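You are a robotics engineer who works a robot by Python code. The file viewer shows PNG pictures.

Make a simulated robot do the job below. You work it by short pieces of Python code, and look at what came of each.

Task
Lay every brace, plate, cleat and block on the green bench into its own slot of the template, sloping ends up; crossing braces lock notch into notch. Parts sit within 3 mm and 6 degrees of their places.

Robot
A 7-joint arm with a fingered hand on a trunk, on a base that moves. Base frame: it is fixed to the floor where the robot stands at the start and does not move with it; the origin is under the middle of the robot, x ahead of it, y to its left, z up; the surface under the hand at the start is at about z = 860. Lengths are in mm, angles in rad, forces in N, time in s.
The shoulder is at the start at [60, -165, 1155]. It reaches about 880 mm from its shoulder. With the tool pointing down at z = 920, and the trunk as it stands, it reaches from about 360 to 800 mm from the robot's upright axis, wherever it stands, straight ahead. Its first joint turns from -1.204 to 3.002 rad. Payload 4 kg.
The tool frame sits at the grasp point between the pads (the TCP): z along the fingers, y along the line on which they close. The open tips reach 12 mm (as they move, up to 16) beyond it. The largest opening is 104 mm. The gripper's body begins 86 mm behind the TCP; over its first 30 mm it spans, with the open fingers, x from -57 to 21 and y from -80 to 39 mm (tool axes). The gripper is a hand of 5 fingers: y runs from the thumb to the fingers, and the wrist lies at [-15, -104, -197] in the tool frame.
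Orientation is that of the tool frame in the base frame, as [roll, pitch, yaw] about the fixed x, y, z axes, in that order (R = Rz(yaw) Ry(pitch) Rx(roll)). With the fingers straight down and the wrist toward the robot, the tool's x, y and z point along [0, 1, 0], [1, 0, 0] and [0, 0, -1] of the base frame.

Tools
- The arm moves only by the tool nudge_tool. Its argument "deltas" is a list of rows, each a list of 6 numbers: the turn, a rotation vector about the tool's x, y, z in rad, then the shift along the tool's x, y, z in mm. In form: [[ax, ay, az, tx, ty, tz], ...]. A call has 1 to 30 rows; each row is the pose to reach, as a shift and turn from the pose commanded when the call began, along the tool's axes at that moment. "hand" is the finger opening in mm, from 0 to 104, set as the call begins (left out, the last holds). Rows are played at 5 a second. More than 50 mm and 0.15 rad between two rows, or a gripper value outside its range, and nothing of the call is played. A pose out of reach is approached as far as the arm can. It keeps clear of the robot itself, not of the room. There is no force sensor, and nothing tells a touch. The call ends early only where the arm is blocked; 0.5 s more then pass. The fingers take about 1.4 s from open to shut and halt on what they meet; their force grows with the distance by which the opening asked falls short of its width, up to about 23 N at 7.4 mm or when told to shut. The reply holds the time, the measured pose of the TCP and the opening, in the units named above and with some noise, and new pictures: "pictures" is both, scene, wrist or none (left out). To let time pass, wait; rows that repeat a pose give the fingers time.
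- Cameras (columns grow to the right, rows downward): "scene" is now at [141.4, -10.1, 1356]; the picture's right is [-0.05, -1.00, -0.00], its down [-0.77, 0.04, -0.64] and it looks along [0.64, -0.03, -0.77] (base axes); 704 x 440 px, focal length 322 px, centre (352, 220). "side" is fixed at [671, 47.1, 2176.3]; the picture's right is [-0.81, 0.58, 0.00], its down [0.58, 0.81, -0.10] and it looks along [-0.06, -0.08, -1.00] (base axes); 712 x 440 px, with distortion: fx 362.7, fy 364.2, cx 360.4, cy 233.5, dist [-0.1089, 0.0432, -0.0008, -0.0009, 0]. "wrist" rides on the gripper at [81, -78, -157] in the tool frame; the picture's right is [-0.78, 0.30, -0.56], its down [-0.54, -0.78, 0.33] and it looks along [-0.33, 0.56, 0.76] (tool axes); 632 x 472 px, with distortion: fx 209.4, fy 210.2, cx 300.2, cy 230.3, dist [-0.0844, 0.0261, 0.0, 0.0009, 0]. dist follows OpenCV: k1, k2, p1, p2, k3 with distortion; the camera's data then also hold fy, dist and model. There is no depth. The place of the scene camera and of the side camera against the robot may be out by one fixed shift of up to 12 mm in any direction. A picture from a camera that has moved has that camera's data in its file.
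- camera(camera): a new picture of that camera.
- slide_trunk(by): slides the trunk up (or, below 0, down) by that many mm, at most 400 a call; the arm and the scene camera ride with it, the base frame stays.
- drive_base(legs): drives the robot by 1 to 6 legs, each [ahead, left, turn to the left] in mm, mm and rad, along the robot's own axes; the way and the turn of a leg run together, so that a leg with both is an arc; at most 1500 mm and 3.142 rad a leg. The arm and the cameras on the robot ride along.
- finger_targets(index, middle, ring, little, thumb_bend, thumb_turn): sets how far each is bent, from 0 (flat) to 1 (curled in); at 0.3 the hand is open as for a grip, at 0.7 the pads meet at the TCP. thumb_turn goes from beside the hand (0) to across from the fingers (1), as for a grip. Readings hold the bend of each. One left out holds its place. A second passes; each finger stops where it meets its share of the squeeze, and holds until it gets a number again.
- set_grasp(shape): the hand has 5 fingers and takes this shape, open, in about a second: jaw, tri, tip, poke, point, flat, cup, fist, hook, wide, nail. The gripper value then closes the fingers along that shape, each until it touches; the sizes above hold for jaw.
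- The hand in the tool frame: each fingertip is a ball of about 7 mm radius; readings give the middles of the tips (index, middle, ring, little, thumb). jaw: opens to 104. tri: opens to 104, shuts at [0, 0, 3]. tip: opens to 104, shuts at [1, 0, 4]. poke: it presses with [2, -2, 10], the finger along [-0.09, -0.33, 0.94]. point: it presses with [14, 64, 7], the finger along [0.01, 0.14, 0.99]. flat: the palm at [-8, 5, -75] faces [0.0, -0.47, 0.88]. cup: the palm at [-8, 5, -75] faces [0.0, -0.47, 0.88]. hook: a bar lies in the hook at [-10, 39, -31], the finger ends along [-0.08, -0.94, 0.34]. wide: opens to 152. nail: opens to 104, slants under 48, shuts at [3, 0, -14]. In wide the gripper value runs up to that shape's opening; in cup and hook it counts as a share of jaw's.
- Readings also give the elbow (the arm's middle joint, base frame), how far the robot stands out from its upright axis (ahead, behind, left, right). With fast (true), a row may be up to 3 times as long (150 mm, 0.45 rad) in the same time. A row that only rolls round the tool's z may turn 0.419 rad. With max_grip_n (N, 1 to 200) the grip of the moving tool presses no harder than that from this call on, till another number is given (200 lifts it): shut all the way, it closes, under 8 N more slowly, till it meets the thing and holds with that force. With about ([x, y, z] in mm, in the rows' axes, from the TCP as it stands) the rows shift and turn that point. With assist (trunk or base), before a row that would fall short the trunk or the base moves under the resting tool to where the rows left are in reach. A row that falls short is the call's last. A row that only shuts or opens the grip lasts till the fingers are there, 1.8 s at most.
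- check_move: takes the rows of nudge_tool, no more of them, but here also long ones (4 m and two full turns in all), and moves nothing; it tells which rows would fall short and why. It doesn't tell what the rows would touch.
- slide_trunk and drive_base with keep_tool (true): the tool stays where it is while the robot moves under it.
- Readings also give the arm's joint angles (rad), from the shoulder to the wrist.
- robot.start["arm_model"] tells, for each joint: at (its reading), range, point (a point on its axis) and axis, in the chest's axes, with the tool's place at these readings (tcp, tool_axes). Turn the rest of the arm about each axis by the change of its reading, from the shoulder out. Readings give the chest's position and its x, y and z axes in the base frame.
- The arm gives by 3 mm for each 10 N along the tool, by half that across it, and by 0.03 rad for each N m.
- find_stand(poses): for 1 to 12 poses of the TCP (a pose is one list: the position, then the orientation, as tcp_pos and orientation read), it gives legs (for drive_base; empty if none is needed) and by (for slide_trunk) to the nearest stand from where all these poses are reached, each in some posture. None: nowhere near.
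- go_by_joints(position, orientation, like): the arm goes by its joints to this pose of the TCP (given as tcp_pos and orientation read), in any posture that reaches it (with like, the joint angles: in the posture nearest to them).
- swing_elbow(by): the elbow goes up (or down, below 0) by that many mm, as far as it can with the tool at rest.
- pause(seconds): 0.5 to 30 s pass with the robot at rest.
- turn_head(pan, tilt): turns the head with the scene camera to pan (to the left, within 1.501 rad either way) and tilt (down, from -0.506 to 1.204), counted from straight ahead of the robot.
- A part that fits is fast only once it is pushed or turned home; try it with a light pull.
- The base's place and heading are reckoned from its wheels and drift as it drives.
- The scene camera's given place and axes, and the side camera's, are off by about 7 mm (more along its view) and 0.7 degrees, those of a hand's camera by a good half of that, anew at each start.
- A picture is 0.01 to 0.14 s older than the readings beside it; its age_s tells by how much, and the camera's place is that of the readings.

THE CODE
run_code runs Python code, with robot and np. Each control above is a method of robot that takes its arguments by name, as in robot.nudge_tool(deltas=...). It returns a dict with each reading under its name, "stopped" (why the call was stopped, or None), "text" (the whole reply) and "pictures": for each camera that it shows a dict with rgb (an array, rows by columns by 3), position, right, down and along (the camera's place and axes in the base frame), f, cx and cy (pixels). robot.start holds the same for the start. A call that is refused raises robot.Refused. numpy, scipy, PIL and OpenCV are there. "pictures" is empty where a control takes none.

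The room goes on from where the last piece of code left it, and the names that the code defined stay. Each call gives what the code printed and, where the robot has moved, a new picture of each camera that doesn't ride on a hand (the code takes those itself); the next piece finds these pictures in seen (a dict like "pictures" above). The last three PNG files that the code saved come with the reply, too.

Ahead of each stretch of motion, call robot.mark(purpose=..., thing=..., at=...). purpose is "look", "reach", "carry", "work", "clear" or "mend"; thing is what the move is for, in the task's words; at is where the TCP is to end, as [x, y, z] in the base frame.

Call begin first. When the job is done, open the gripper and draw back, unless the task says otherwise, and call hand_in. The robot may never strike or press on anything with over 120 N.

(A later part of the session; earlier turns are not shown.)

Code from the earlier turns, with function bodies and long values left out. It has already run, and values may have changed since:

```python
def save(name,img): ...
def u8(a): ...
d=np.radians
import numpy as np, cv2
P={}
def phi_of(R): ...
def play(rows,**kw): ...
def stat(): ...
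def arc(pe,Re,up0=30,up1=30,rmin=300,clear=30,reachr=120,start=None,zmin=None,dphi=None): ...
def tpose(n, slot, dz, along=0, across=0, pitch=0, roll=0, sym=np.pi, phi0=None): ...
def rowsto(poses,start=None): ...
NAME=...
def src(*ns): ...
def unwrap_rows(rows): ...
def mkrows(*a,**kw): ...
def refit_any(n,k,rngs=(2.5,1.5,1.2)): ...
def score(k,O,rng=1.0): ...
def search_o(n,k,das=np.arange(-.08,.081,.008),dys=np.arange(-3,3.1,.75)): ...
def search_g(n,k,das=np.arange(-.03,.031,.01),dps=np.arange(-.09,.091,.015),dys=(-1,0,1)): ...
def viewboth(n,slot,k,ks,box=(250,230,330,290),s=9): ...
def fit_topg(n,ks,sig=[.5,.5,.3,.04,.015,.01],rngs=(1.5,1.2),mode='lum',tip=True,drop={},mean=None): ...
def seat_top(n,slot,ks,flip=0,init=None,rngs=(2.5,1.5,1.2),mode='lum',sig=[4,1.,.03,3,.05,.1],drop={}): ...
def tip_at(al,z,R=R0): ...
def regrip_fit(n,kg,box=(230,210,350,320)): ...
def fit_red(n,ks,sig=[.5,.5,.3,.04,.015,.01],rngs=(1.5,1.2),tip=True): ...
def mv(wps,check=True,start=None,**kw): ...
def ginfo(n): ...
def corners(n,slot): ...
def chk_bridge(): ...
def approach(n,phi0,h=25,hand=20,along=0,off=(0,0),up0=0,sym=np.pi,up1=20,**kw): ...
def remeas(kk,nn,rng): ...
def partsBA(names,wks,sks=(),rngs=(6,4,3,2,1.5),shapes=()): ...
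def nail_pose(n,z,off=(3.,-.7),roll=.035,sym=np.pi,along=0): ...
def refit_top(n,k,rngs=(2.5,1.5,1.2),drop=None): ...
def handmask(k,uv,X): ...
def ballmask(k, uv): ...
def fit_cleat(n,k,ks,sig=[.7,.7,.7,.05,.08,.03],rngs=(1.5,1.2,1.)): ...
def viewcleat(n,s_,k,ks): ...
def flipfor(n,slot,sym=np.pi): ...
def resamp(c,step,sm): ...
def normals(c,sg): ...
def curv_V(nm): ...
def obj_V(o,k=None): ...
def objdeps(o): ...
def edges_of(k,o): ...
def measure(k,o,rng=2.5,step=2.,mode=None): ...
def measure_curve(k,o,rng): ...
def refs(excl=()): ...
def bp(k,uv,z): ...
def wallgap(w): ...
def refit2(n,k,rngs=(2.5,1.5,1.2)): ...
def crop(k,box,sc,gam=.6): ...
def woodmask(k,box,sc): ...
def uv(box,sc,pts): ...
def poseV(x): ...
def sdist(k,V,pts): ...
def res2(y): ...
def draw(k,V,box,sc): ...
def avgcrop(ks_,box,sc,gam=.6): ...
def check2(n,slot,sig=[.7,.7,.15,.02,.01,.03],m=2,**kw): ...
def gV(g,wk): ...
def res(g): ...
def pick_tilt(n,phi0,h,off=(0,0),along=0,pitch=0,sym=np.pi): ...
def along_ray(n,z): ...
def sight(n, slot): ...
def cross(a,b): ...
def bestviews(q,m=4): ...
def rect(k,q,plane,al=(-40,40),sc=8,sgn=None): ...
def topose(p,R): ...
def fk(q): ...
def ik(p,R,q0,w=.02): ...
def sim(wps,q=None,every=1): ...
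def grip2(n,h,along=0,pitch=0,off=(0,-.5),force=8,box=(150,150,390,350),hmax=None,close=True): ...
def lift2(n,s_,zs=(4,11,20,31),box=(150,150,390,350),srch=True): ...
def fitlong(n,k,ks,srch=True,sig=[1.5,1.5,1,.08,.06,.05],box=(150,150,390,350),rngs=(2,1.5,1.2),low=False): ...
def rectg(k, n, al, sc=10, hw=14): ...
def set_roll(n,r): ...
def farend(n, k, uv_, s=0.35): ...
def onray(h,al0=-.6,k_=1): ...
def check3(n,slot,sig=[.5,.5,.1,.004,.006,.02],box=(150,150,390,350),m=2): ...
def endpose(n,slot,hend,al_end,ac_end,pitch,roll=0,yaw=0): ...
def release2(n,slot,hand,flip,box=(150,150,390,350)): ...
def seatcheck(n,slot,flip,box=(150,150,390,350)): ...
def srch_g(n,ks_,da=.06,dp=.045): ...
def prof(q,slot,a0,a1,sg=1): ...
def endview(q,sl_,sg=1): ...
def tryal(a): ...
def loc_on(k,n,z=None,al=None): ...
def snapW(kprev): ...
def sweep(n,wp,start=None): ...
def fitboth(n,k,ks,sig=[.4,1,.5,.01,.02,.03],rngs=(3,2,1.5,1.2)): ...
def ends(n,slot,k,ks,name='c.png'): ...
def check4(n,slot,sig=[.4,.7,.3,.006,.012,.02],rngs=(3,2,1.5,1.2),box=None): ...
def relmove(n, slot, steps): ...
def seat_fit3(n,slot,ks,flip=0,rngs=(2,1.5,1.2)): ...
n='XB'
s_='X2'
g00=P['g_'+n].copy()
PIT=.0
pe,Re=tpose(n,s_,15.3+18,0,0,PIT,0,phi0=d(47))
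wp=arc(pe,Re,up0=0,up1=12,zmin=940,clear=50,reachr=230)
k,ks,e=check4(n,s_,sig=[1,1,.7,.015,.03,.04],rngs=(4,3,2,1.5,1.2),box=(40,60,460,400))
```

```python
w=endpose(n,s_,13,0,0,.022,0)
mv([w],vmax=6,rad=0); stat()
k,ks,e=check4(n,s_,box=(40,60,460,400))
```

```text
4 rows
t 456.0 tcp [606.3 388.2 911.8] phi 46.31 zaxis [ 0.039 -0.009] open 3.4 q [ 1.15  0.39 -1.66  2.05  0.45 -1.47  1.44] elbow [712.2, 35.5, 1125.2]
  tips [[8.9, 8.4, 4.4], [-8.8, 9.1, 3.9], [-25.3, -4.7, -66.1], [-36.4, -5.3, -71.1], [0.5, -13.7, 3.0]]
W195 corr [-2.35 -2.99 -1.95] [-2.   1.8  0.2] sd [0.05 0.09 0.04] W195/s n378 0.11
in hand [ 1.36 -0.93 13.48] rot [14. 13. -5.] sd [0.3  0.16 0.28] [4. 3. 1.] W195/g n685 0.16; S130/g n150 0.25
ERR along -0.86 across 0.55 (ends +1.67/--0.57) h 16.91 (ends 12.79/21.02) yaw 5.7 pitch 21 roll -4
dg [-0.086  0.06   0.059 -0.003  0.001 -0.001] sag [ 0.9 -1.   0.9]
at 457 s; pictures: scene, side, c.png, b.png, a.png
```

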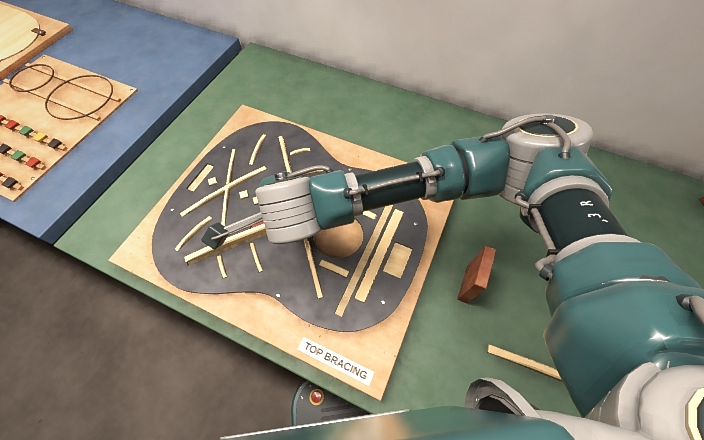

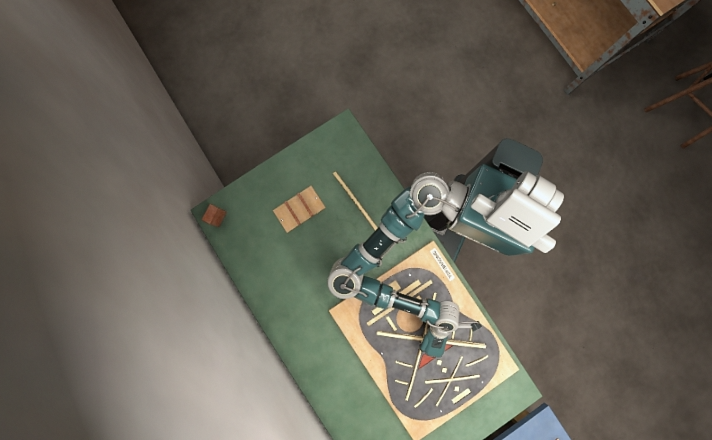

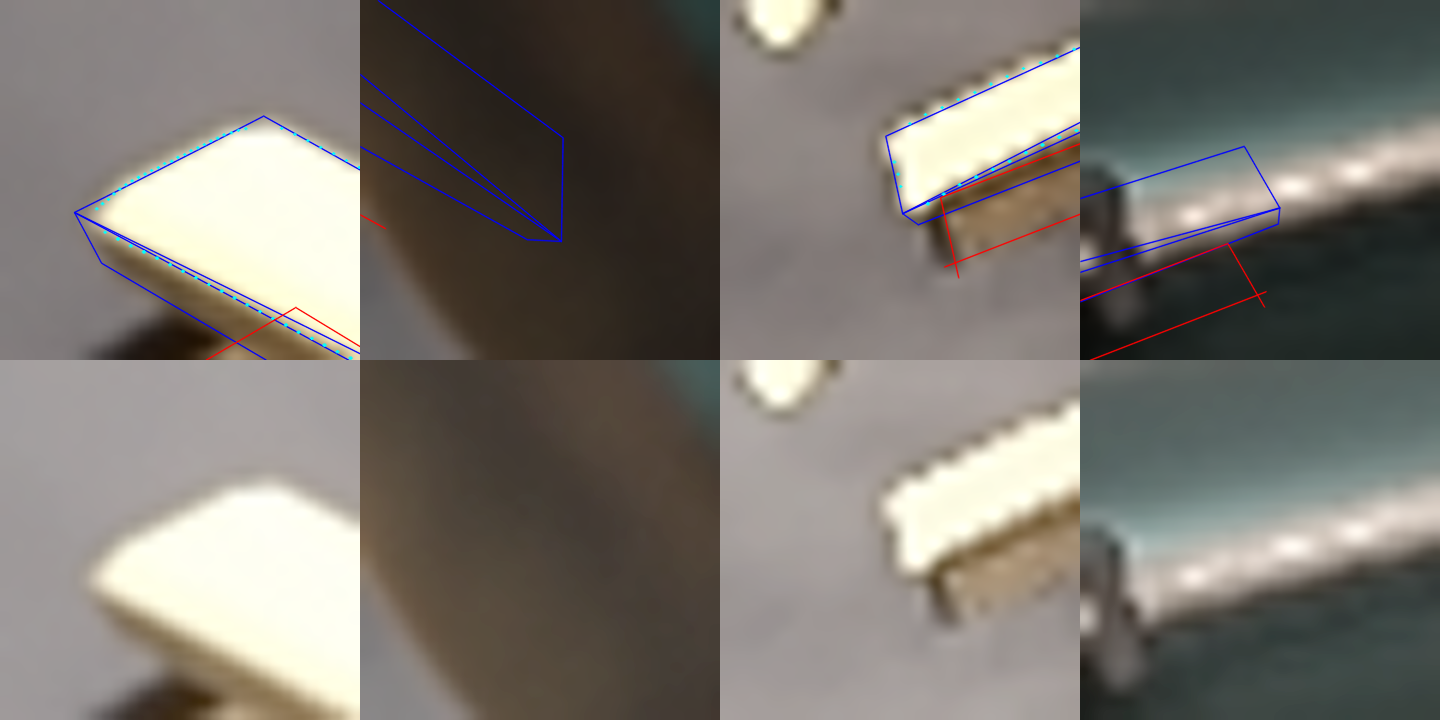

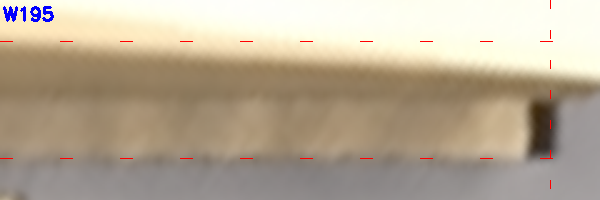

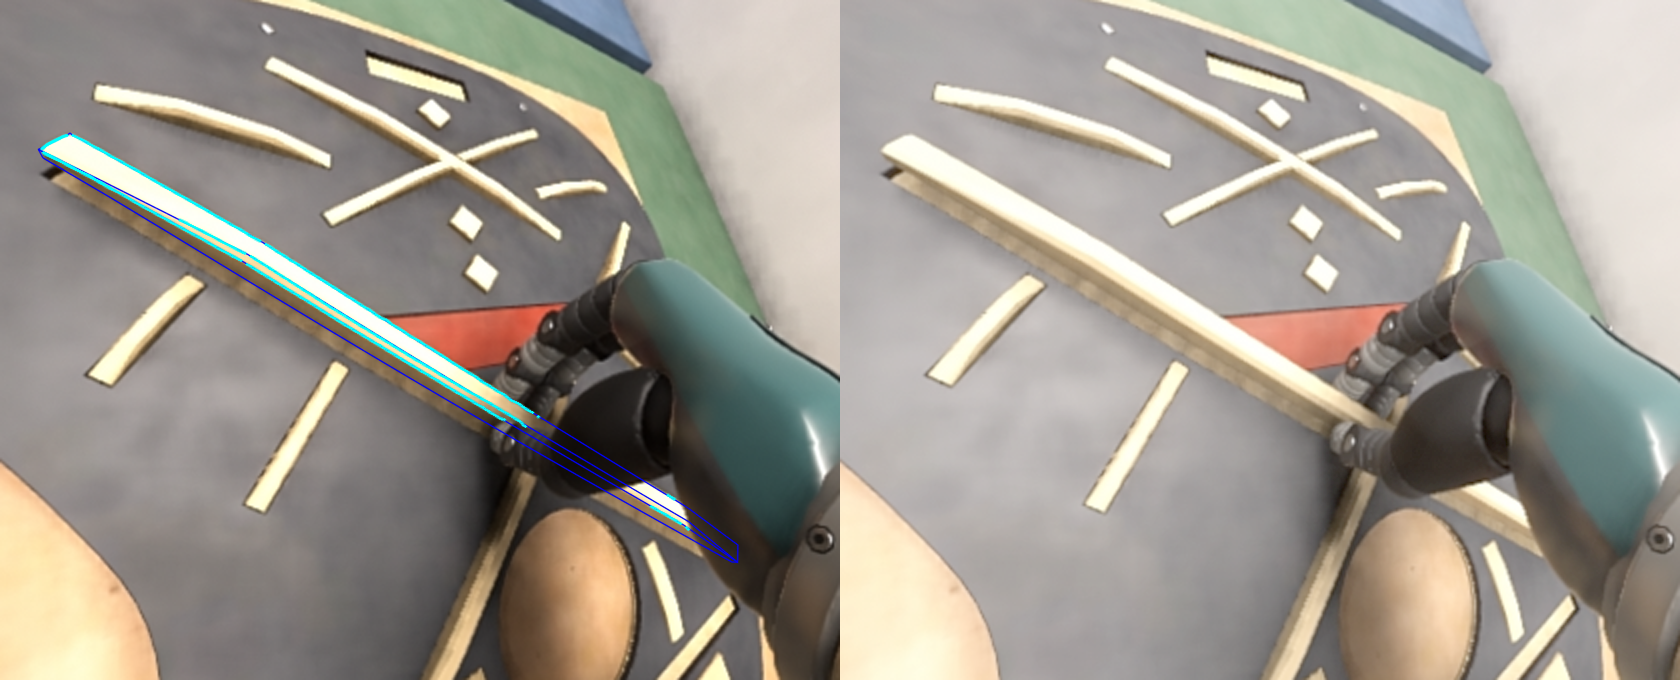

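```python
w=[endpose(n,s_,h,0,a,.022,0) for h,a in((11.5,0),(9.5,0),(7.5,0))]
play(rowsto(w)); stat()
k,ks,e=check4(n,s_,box=(40,60,460,400))
```

```text
t 457.6 tcp [605.1 389.  906.2] phi 46.76 zaxis [ 0.036 -0.01 ] open 3.4 q [ 1.14  0.39 -1.67  2.04  0.44 -1.45  1.44] elbow [706.5, 39.1, 1123.9]
  tips [[8.9, 8.4, 4.4], [-8.8, 9.1, 3.9], [-25.3, -4.7, -66.1], [-36.4, -5.3, -71.1], [0.5, -13.7, 3.0]]
W196 corr [-1.89 -2.19 -0.  ] [-1.1  0.   0.9] sd [0.05 0.1  0.04] W196/s n349 0.12
in hand [ 1.27 -0.9  13.55] rot [ 14.  15. -19.] sd [0.29 0.15 0.28] [4. 3. 1.] W196/g n689 0.16; S131/g n151 0.28
ERR along 0.39 across 0.47 (ends +-2.78/-3.73) h 11.99 (ends 8.62/15.36) yaw -16.7 pitch 17 roll -4
dg [-0.09   0.037  0.064 -0.001  0.002 -0.014] sag [ 0.9 -0.5  0.4]
at 458 s; pictures: scene, side, c.png, b.png, a.png
```

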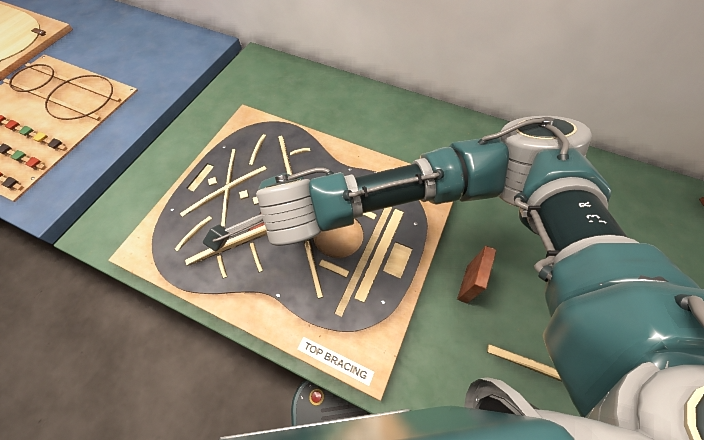

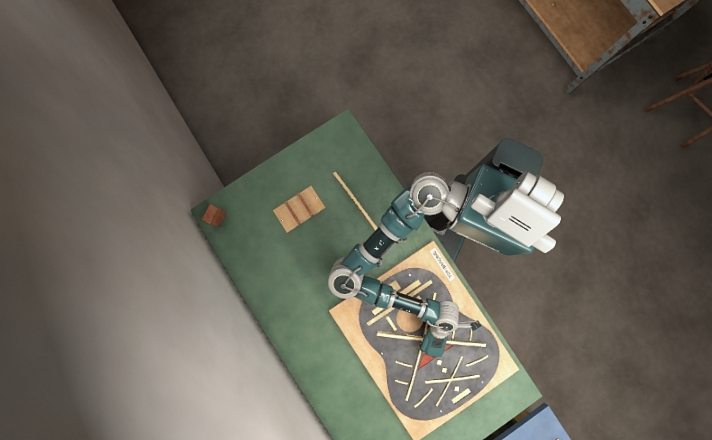

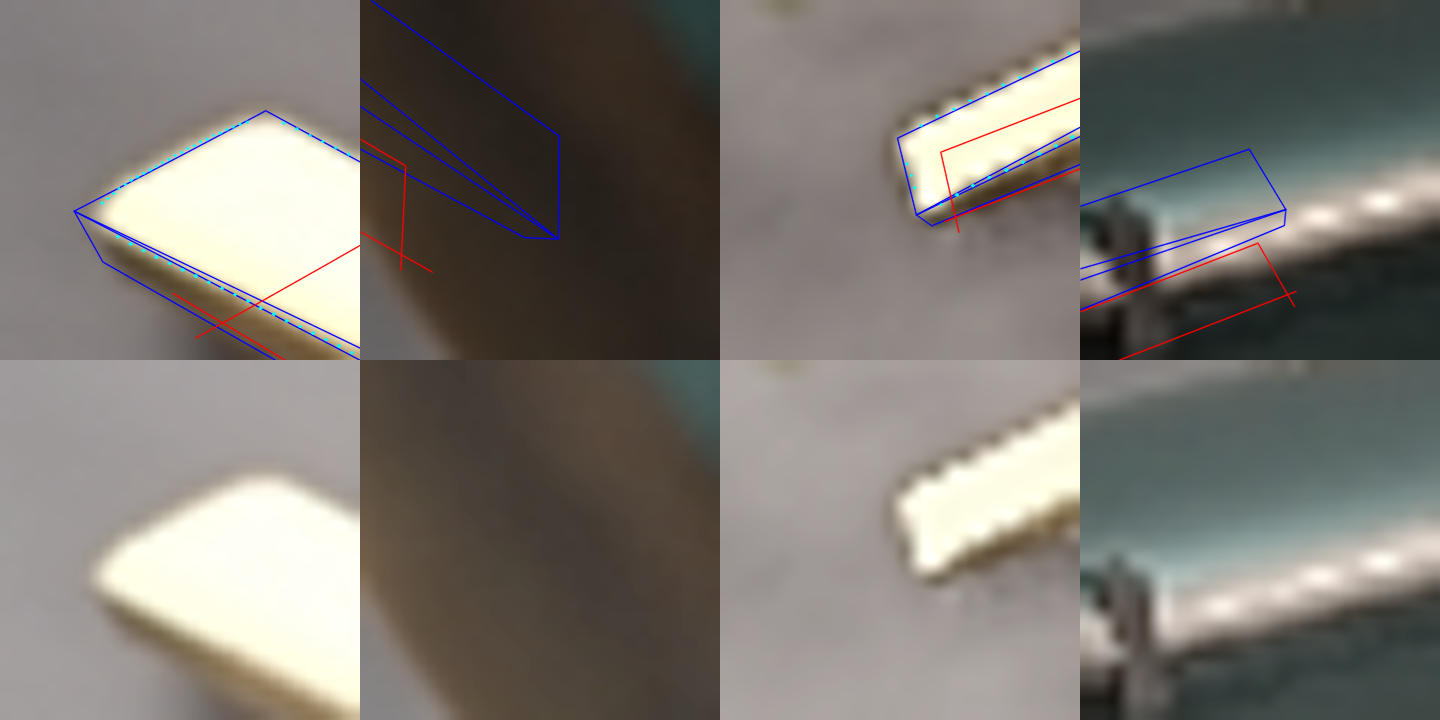

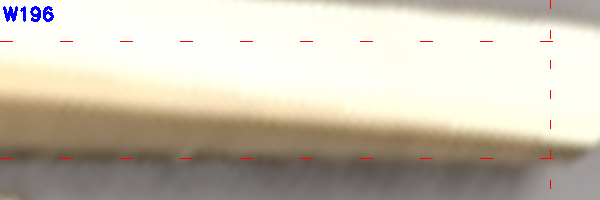

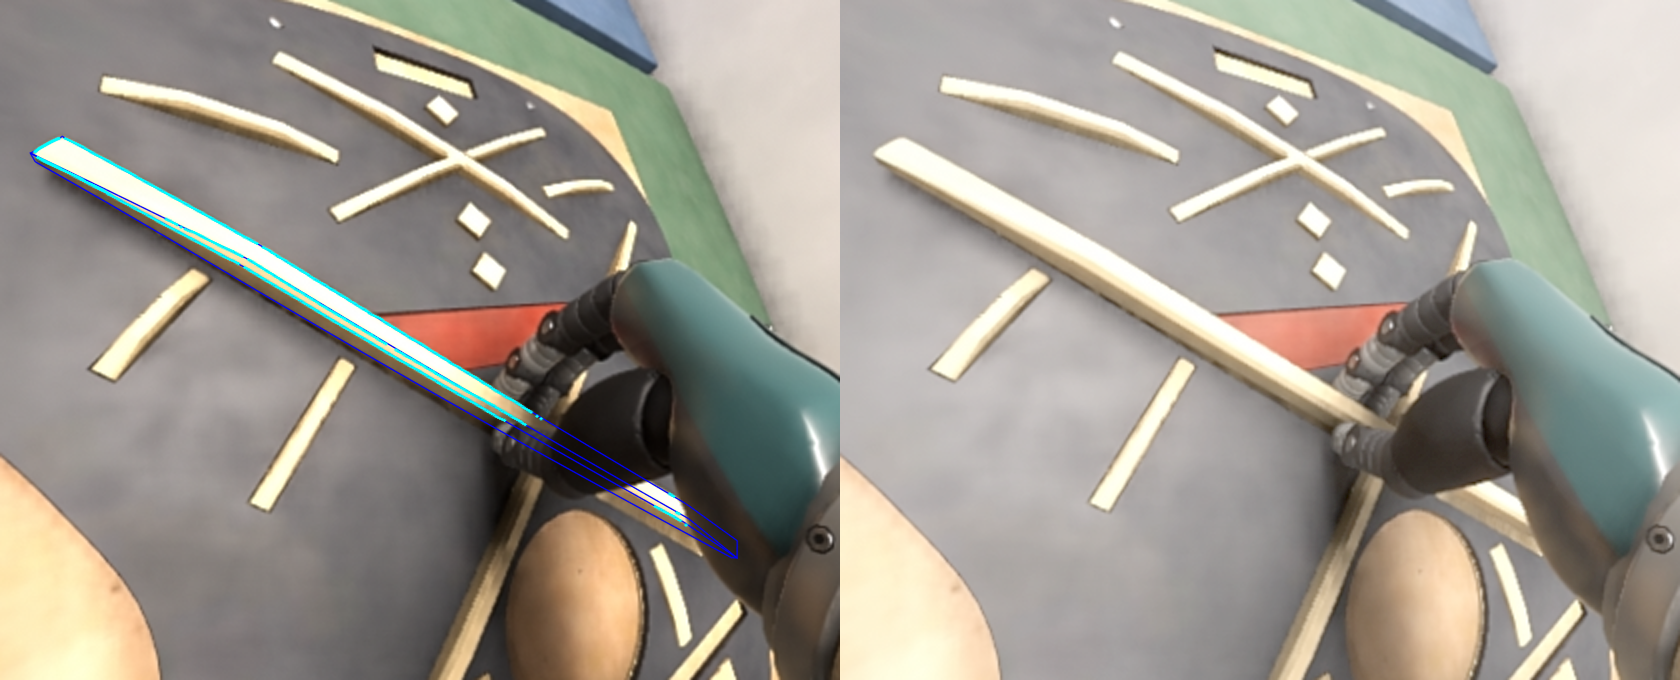

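```python
play(relmove(n,s_,[(0,.55,-.5,0,0,0),(0,.6,-2,.001,.002,0)])); stat()
k,ks,e=check4(n,s_,box=(40,60,460,400))
```

```text
t 458.8 tcp [604. 390. 903.] phi 46.76 zaxis [ 0.038 -0.012] open 3.4 q [ 1.16  0.38 -1.69  2.04  0.45 -1.45  1.45] elbow [710.0, 40.5, 1127.9]
  tips [[9.3, 8.2, 4.3], [-9.3, 9.1, 5.5], [-25.3, -4.7, -66.1], [-36.4, -5.3, -71.1], [0.5, -13.7, 3.0]]
W197 corr [-2.42 -3.05 -0.44] [-0.6 -1.4  1.4] sd [0.05 0.1  0.04] W197/s n353 0.12
in hand [ 1.31 -0.92 13.61] rot [ 18.  24. -16.] sd [0.29 0.15 0.28] [4. 3. 1.] W197/g n711 0.15; S132/g n152 0.27
ERR along 0.42 across 0.55 (ends +-2.21/-3.30) h 9.96 (ends 6.95/12.96) yaw -14.1 pitch 15 roll 5
dg [ 0.046 -0.028  0.07   0.004  0.009  0.002] sag [-0.5  0.2 -0.3]
at 459 s; pictures: scene, side, c.png, b.png, a.png
```

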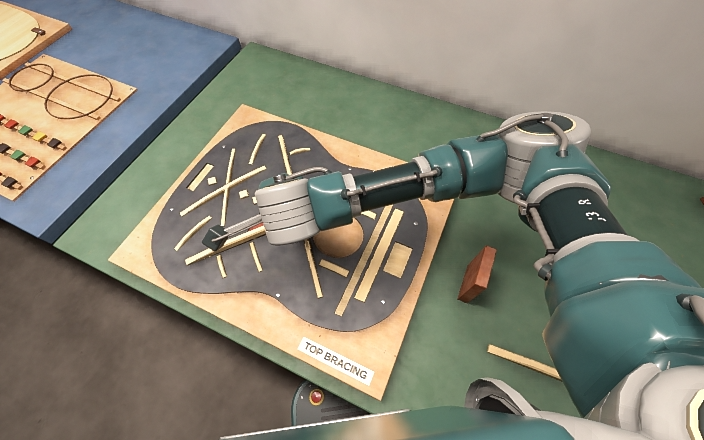

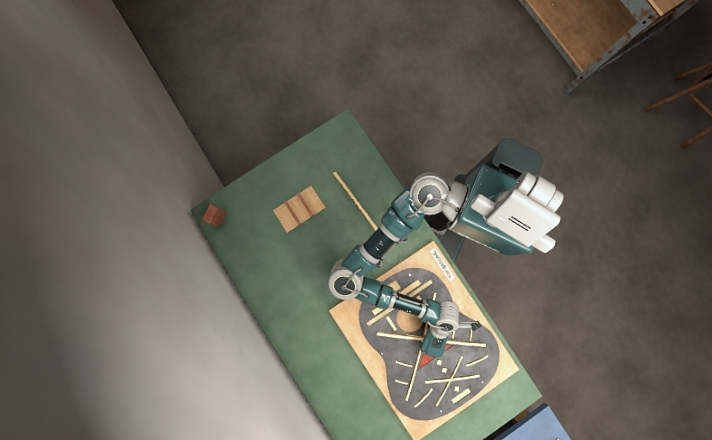

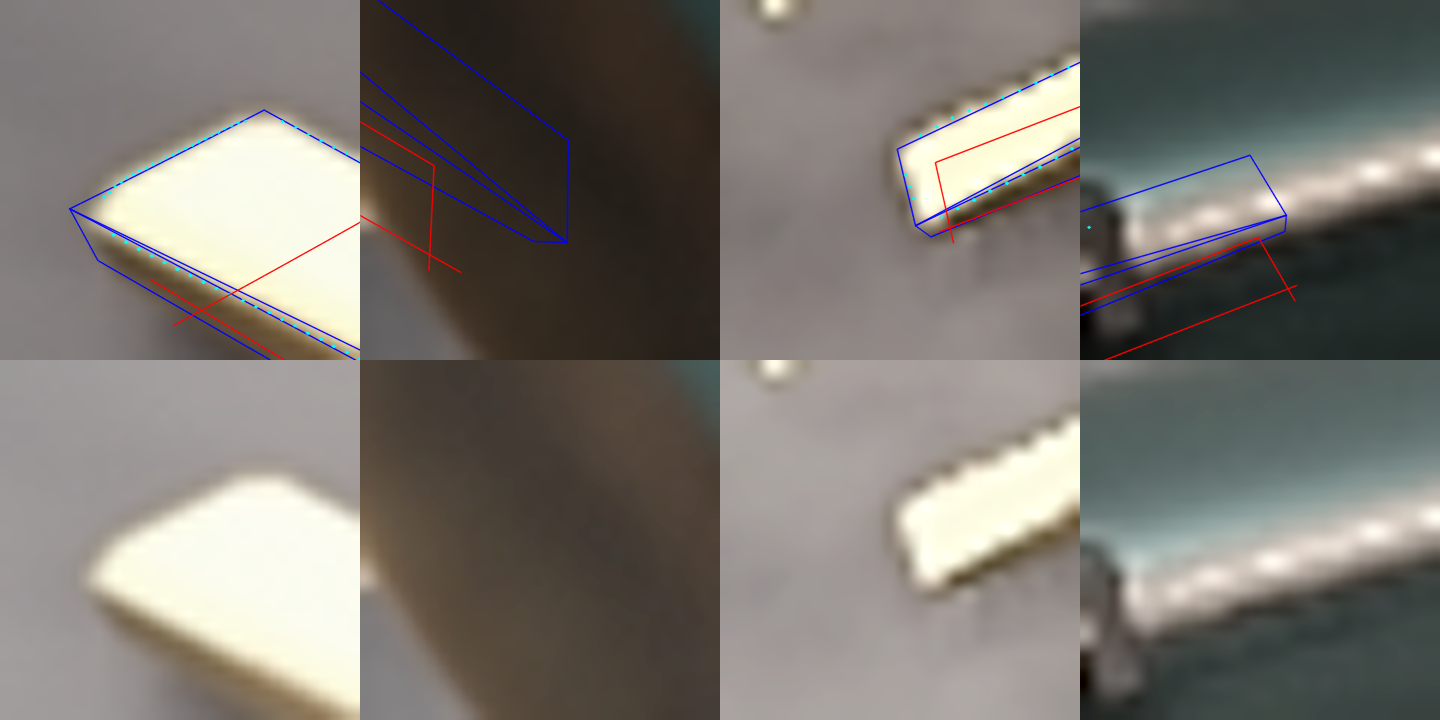

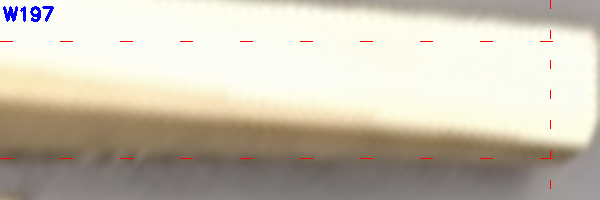

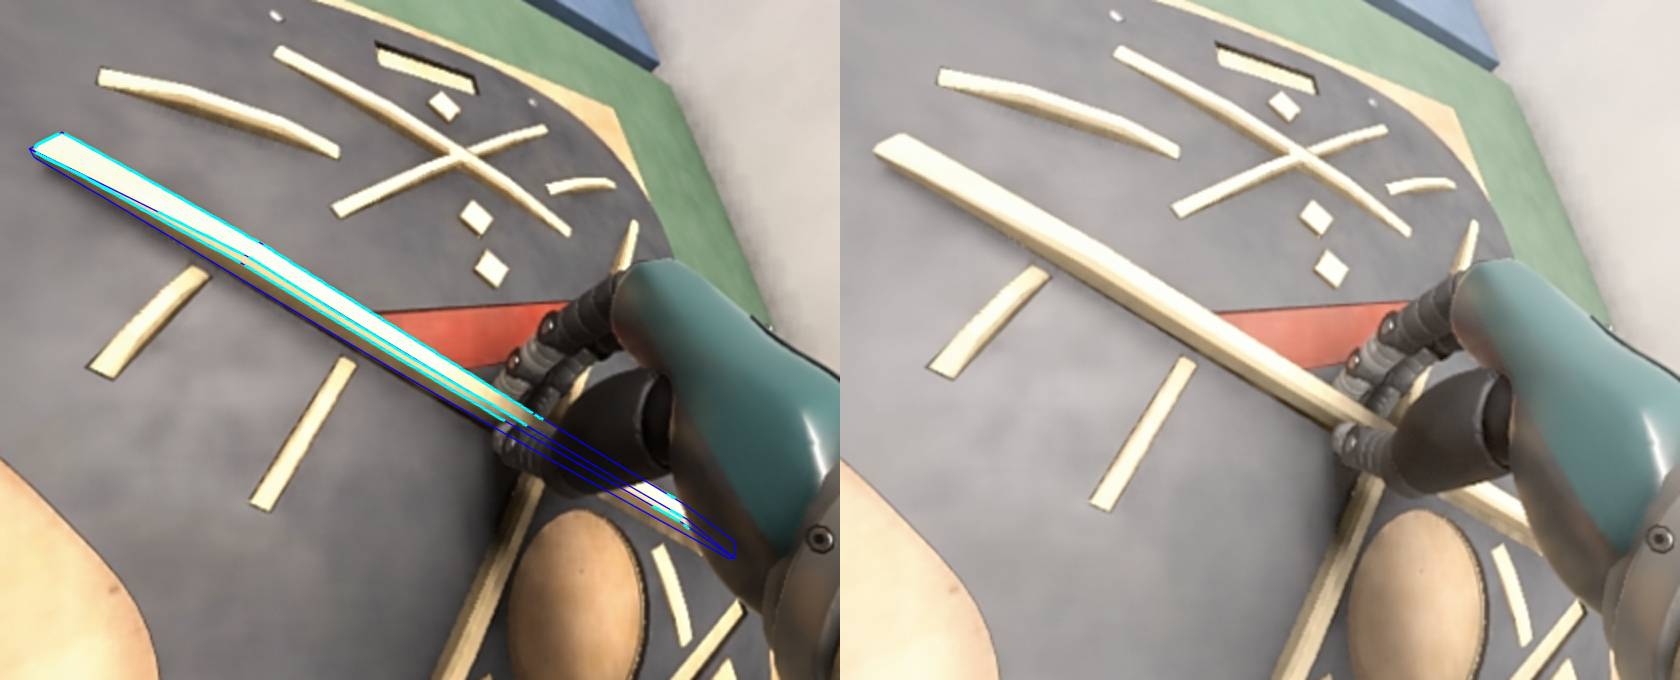

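```python
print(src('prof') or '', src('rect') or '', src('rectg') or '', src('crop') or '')
def prof2(q,sl_,a0,a1):
    b,im=prof(q,sl_,a0,a1,1); w=P['s_'+sl_][4]/2; v=u8(255*np.clip(im/255,0,1)**.6)[::-1]; v=cv2.resize(v,(1500,300)).copy()
    for y in (-w,w):
        r=int((10-y)*15)
        for c in range(0,v.shape[1],100): cv2.line(v,(c,r),(c+12,r),(255,0,0),1)
    cv2.putText(v,q,(3,20),0,.6,(0,0,255),2); return v
save('a.png',np.vstack([prof2(q,s_,-200,10) for q in ('W195','W196','W197')]))
save('b.png',np.vstack([prof2(q,s_,-200,10) for q in ('S130','S131','S132')]))
```

```text
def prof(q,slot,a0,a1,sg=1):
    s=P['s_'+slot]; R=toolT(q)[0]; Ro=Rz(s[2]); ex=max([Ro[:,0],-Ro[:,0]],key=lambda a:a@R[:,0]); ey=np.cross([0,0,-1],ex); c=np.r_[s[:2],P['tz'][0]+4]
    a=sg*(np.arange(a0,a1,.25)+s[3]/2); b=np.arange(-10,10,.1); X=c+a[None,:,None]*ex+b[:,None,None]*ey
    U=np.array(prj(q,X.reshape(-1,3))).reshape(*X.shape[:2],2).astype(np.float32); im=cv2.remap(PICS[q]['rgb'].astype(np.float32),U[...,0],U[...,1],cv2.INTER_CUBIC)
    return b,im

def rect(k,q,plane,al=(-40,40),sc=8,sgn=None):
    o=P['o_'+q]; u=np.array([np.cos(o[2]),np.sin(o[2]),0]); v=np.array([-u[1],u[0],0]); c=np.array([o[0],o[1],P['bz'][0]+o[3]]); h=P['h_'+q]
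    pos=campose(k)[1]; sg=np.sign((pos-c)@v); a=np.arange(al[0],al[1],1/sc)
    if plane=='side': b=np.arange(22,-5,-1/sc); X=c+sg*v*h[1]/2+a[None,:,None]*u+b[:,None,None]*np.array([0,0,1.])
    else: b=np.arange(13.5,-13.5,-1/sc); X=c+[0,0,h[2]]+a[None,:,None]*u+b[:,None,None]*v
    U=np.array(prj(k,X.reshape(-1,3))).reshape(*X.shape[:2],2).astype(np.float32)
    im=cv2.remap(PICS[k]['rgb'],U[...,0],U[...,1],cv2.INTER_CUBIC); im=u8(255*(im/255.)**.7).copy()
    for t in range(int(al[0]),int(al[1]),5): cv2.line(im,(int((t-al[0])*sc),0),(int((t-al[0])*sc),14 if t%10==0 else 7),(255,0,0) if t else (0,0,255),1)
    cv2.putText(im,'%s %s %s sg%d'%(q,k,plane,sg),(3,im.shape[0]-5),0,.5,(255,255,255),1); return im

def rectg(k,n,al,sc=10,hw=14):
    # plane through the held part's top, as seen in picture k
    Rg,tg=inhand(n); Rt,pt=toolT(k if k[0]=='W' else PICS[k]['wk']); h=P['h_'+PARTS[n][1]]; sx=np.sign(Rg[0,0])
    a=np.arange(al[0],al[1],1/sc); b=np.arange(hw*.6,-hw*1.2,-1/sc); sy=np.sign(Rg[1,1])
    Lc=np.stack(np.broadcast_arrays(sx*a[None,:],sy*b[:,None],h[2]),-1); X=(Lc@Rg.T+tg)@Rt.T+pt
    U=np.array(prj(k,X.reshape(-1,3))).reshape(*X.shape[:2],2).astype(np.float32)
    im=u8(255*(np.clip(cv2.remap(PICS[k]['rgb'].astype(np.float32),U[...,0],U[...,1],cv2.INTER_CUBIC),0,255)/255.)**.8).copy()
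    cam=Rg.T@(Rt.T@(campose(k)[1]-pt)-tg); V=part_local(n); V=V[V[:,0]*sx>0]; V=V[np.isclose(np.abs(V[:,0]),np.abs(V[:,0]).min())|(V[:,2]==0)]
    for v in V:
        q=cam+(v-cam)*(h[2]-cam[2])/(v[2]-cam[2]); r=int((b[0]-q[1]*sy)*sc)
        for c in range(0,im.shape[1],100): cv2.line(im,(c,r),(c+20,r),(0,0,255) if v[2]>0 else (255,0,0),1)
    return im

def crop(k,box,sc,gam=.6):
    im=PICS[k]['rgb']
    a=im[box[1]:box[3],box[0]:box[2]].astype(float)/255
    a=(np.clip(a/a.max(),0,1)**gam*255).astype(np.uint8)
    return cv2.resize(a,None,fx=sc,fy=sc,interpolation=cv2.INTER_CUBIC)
at 459 s; pictures: a.png, b.png
```

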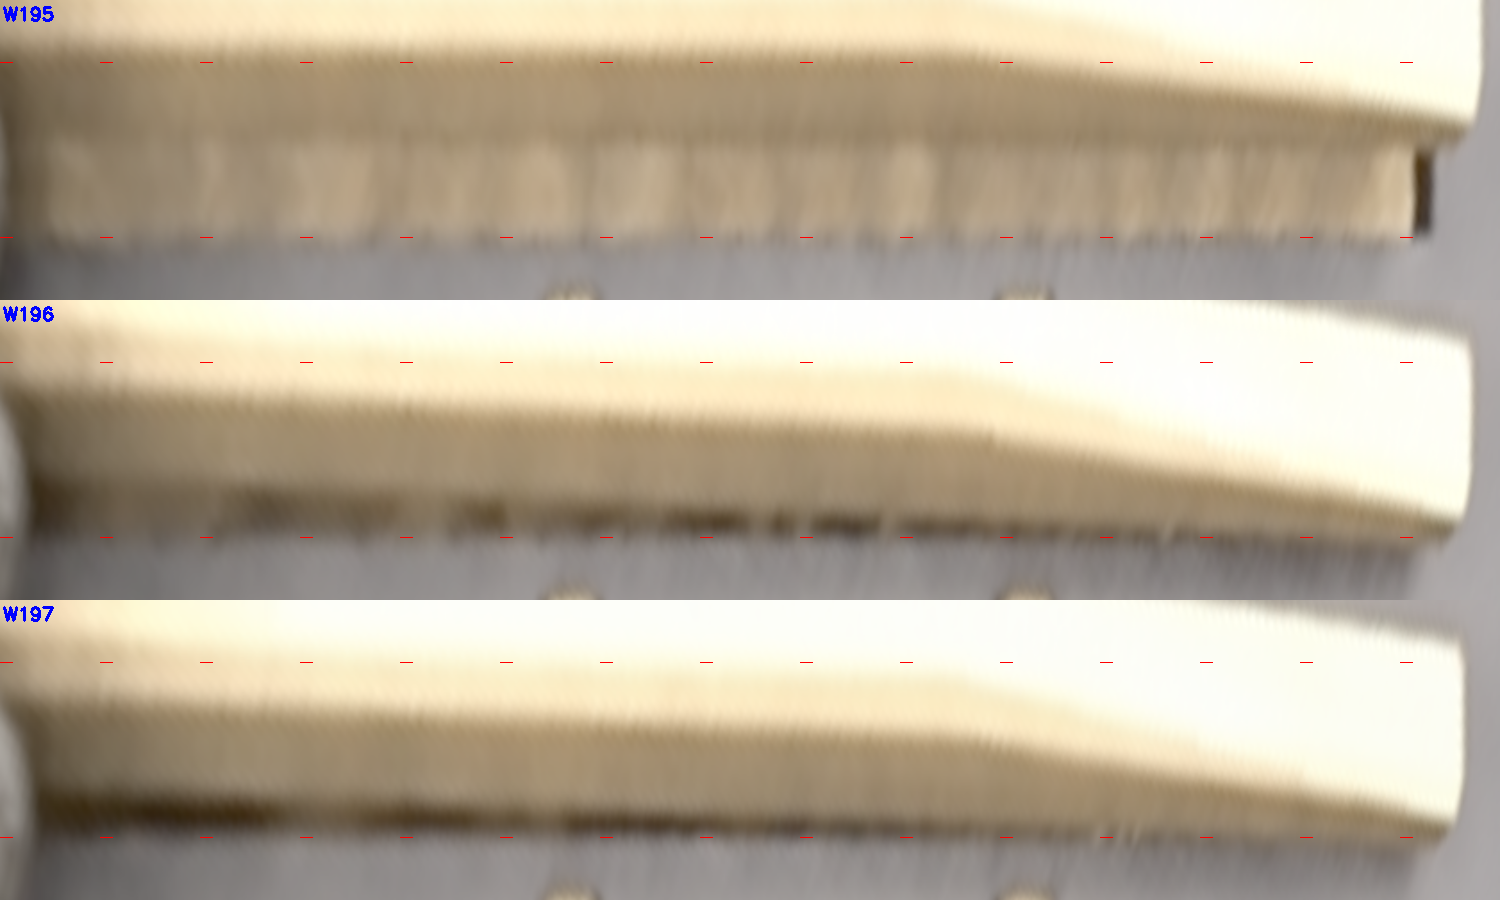

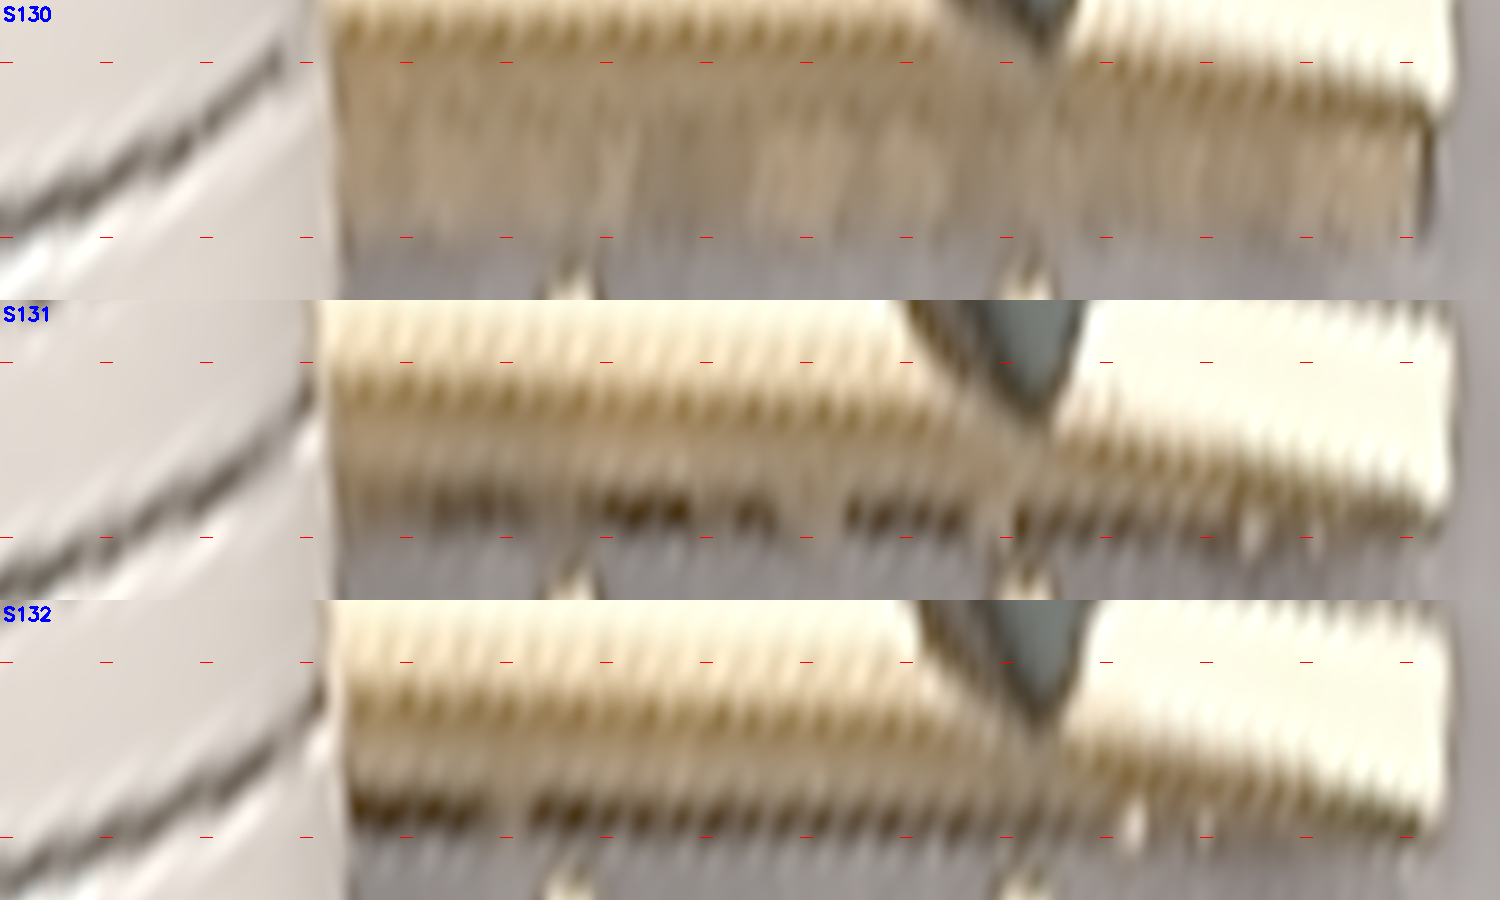

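```python
play(relmove(n,s_,[(-.5,.3,.8,.004,0,0),(-1.0,.5,.5,.008,0,0)])); stat()
k,ks,e=check4(n,s_)
save('a.png',np.vstack([prof2(q,s_,-200,10) for q in ('W197',k,'S132',ks)]))
```

```text
t 460.1 tcp [606.1 389.1 905. ] phi 46.23 zaxis [ 0.035 -0.016] open 3.4 q [ 1.16  0.38 -1.68  2.04  0.45 -1.46  1.45] elbow [710.0, 40.5, 1127.9]
  tips [[9.3, 8.2, 4.3], [-9.9, 9.3, 4.5], [-25.3, -4.7, -66.1], [-36.4, -5.3, -71.1], [0.5, -13.7, 3.0]]
W198 corr [-1.66 -2.12 -0.39] [-1.3 -0.4  0.2] sd [0.05 0.1  0.04] W198/s n359 0.12
in hand [ 1.21 -0.97 13.63] rot [21. 25. -7.] sd [0.29 0.16 0.28] [4. 3. 1.] W198/g n691 0.13; S133/g n148 0.26
ERR along -0.67 across 0.97 (ends +1.85/-0.10) h 10.36 (ends 7.81/12.92) yaw 4.5 pitch 13 roll 9
dg [-0.103 -0.046  0.018  0.003  0.001  0.009] sag [ 0.6 -0.6  0.4]
at 461 s; pictures: scene, side, c.png, b.png, a.png
```

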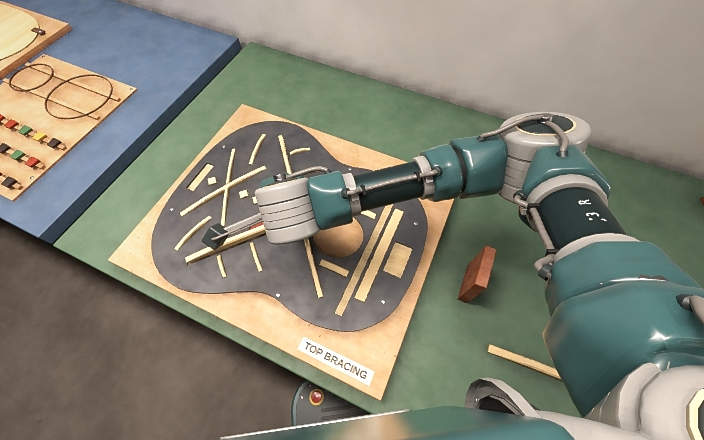

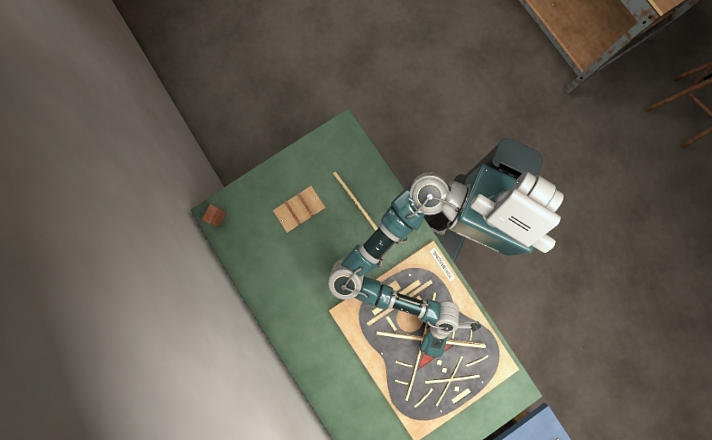

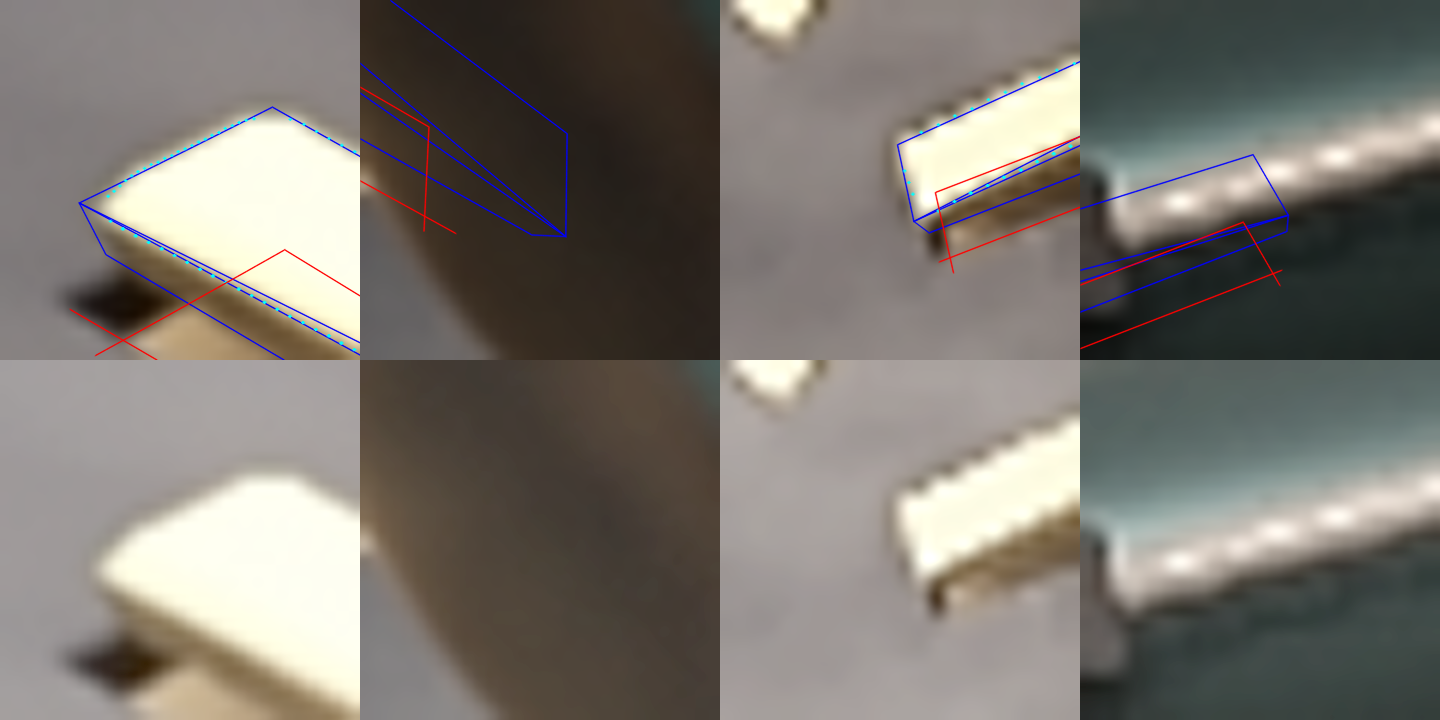

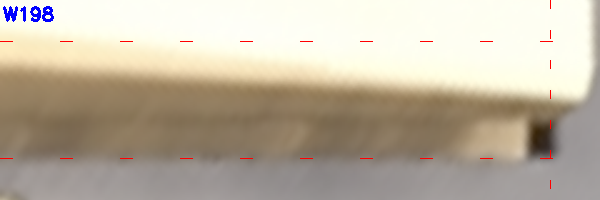

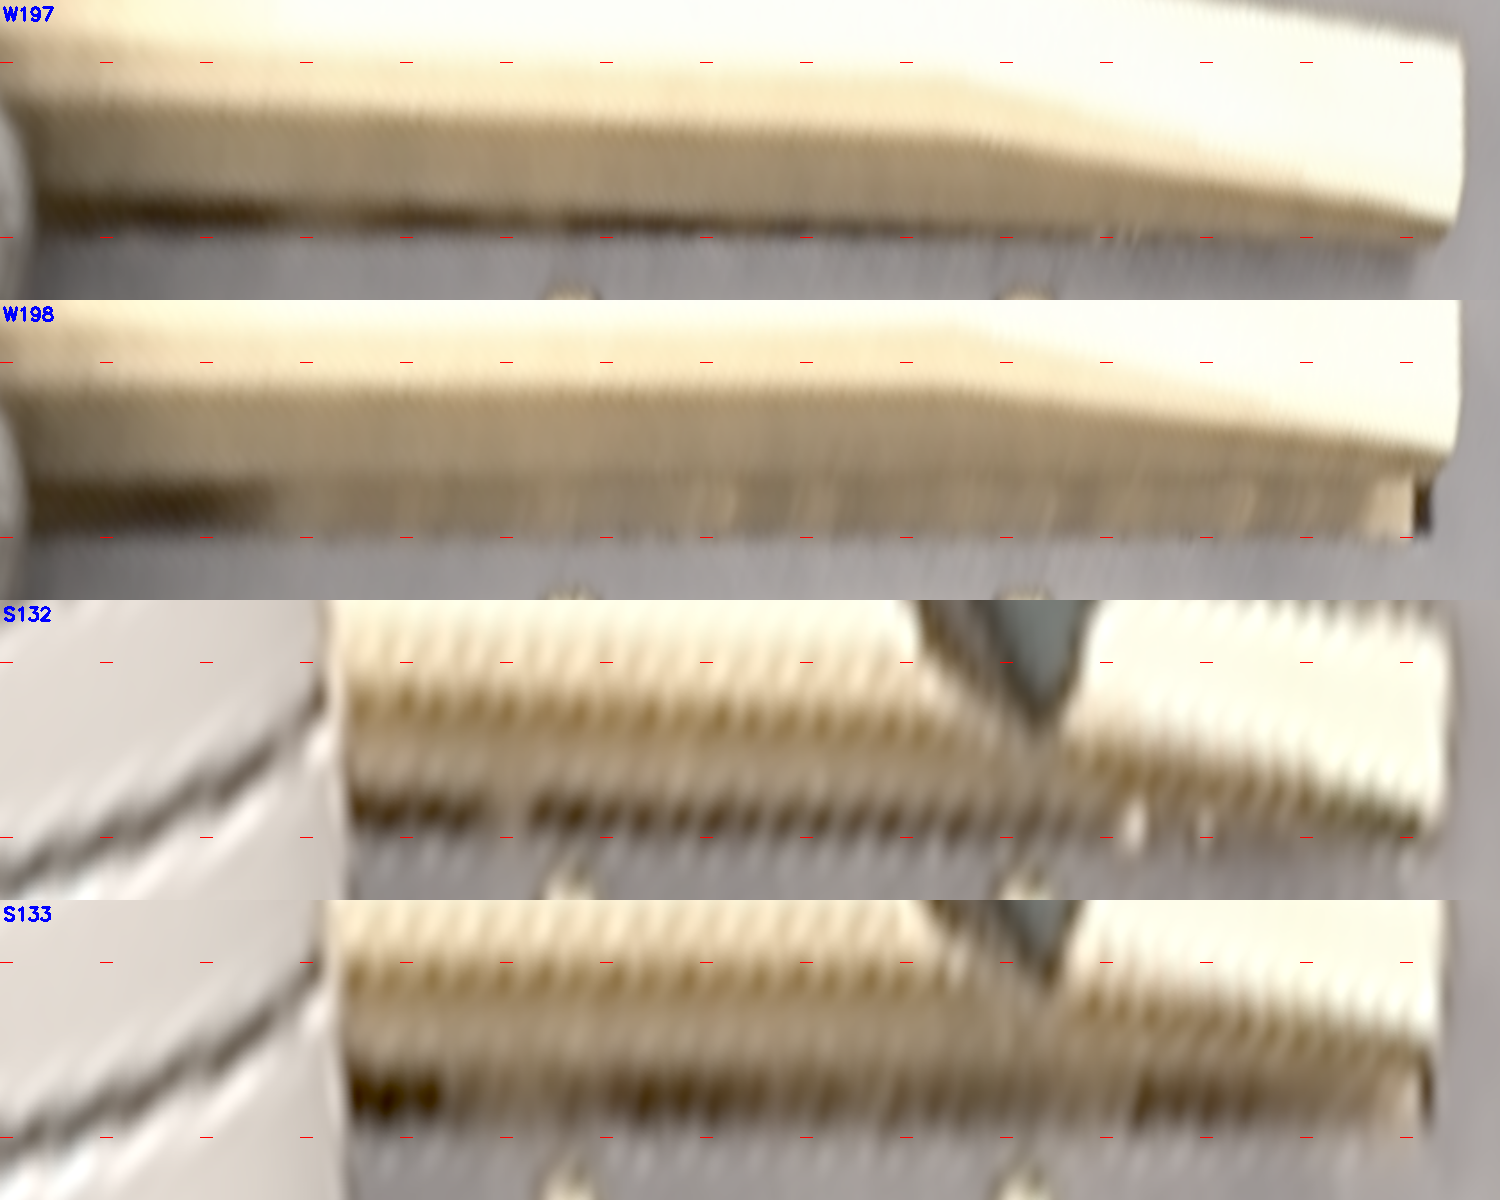

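```python
play(relmove(n,s_,[(0,-.1,-.5,-.005,.006,0),(0,-.15,-1.2,-.006,.014,0),(0,-.2,-1.7,-.009,.02,0)])); stat()
k,ks,e=check4(n,s_)
save('a.png',np.vstack([prof2(q,s_,-200,10) for q in ('W198',k,'S133',ks)]))
```

```text
t 461.6 tcp [605.5 390.1 904.6] phi 46.85 zaxis [ 0.057 -0.024] open 3.3 q [ 1.16  0.37 -1.69  2.03  0.44 -1.47  1.44] elbow [709.0, 44.6, 1125.6]
  tips [[9.2, 8.9, 4.2], [-9.9, 9.3, 4.5], [-25.3, -4.7, -66.1], [-36.4, -5.3, -71.1], [0.5, -13.7, 3.0]]
W199 corr [-2.16 -2.38 -0.42] [-1.2  0.4  1.1] sd [0.05 0.1  0.04] W199/s n344 0.12
in hand [ 0.6  -0.48 13.55] rot [18. 49. -3.] sd [0.36 0.17 0.29] [5. 3. 2.] W199/g n363 0.45; S134/g n150 0.80
ERR along -1.33 across 1.74 (ends +1.74/-1.73) h 8.75 (ends 6.99/10.51) yaw 0.0 pitch 9 roll -1
dg [-0.61   0.488 -0.082 -0.002  0.024  0.004] sag [0.3 0.3 1.9]
at 462 s; pictures: scene, side, c.png, b.png, a.png
```

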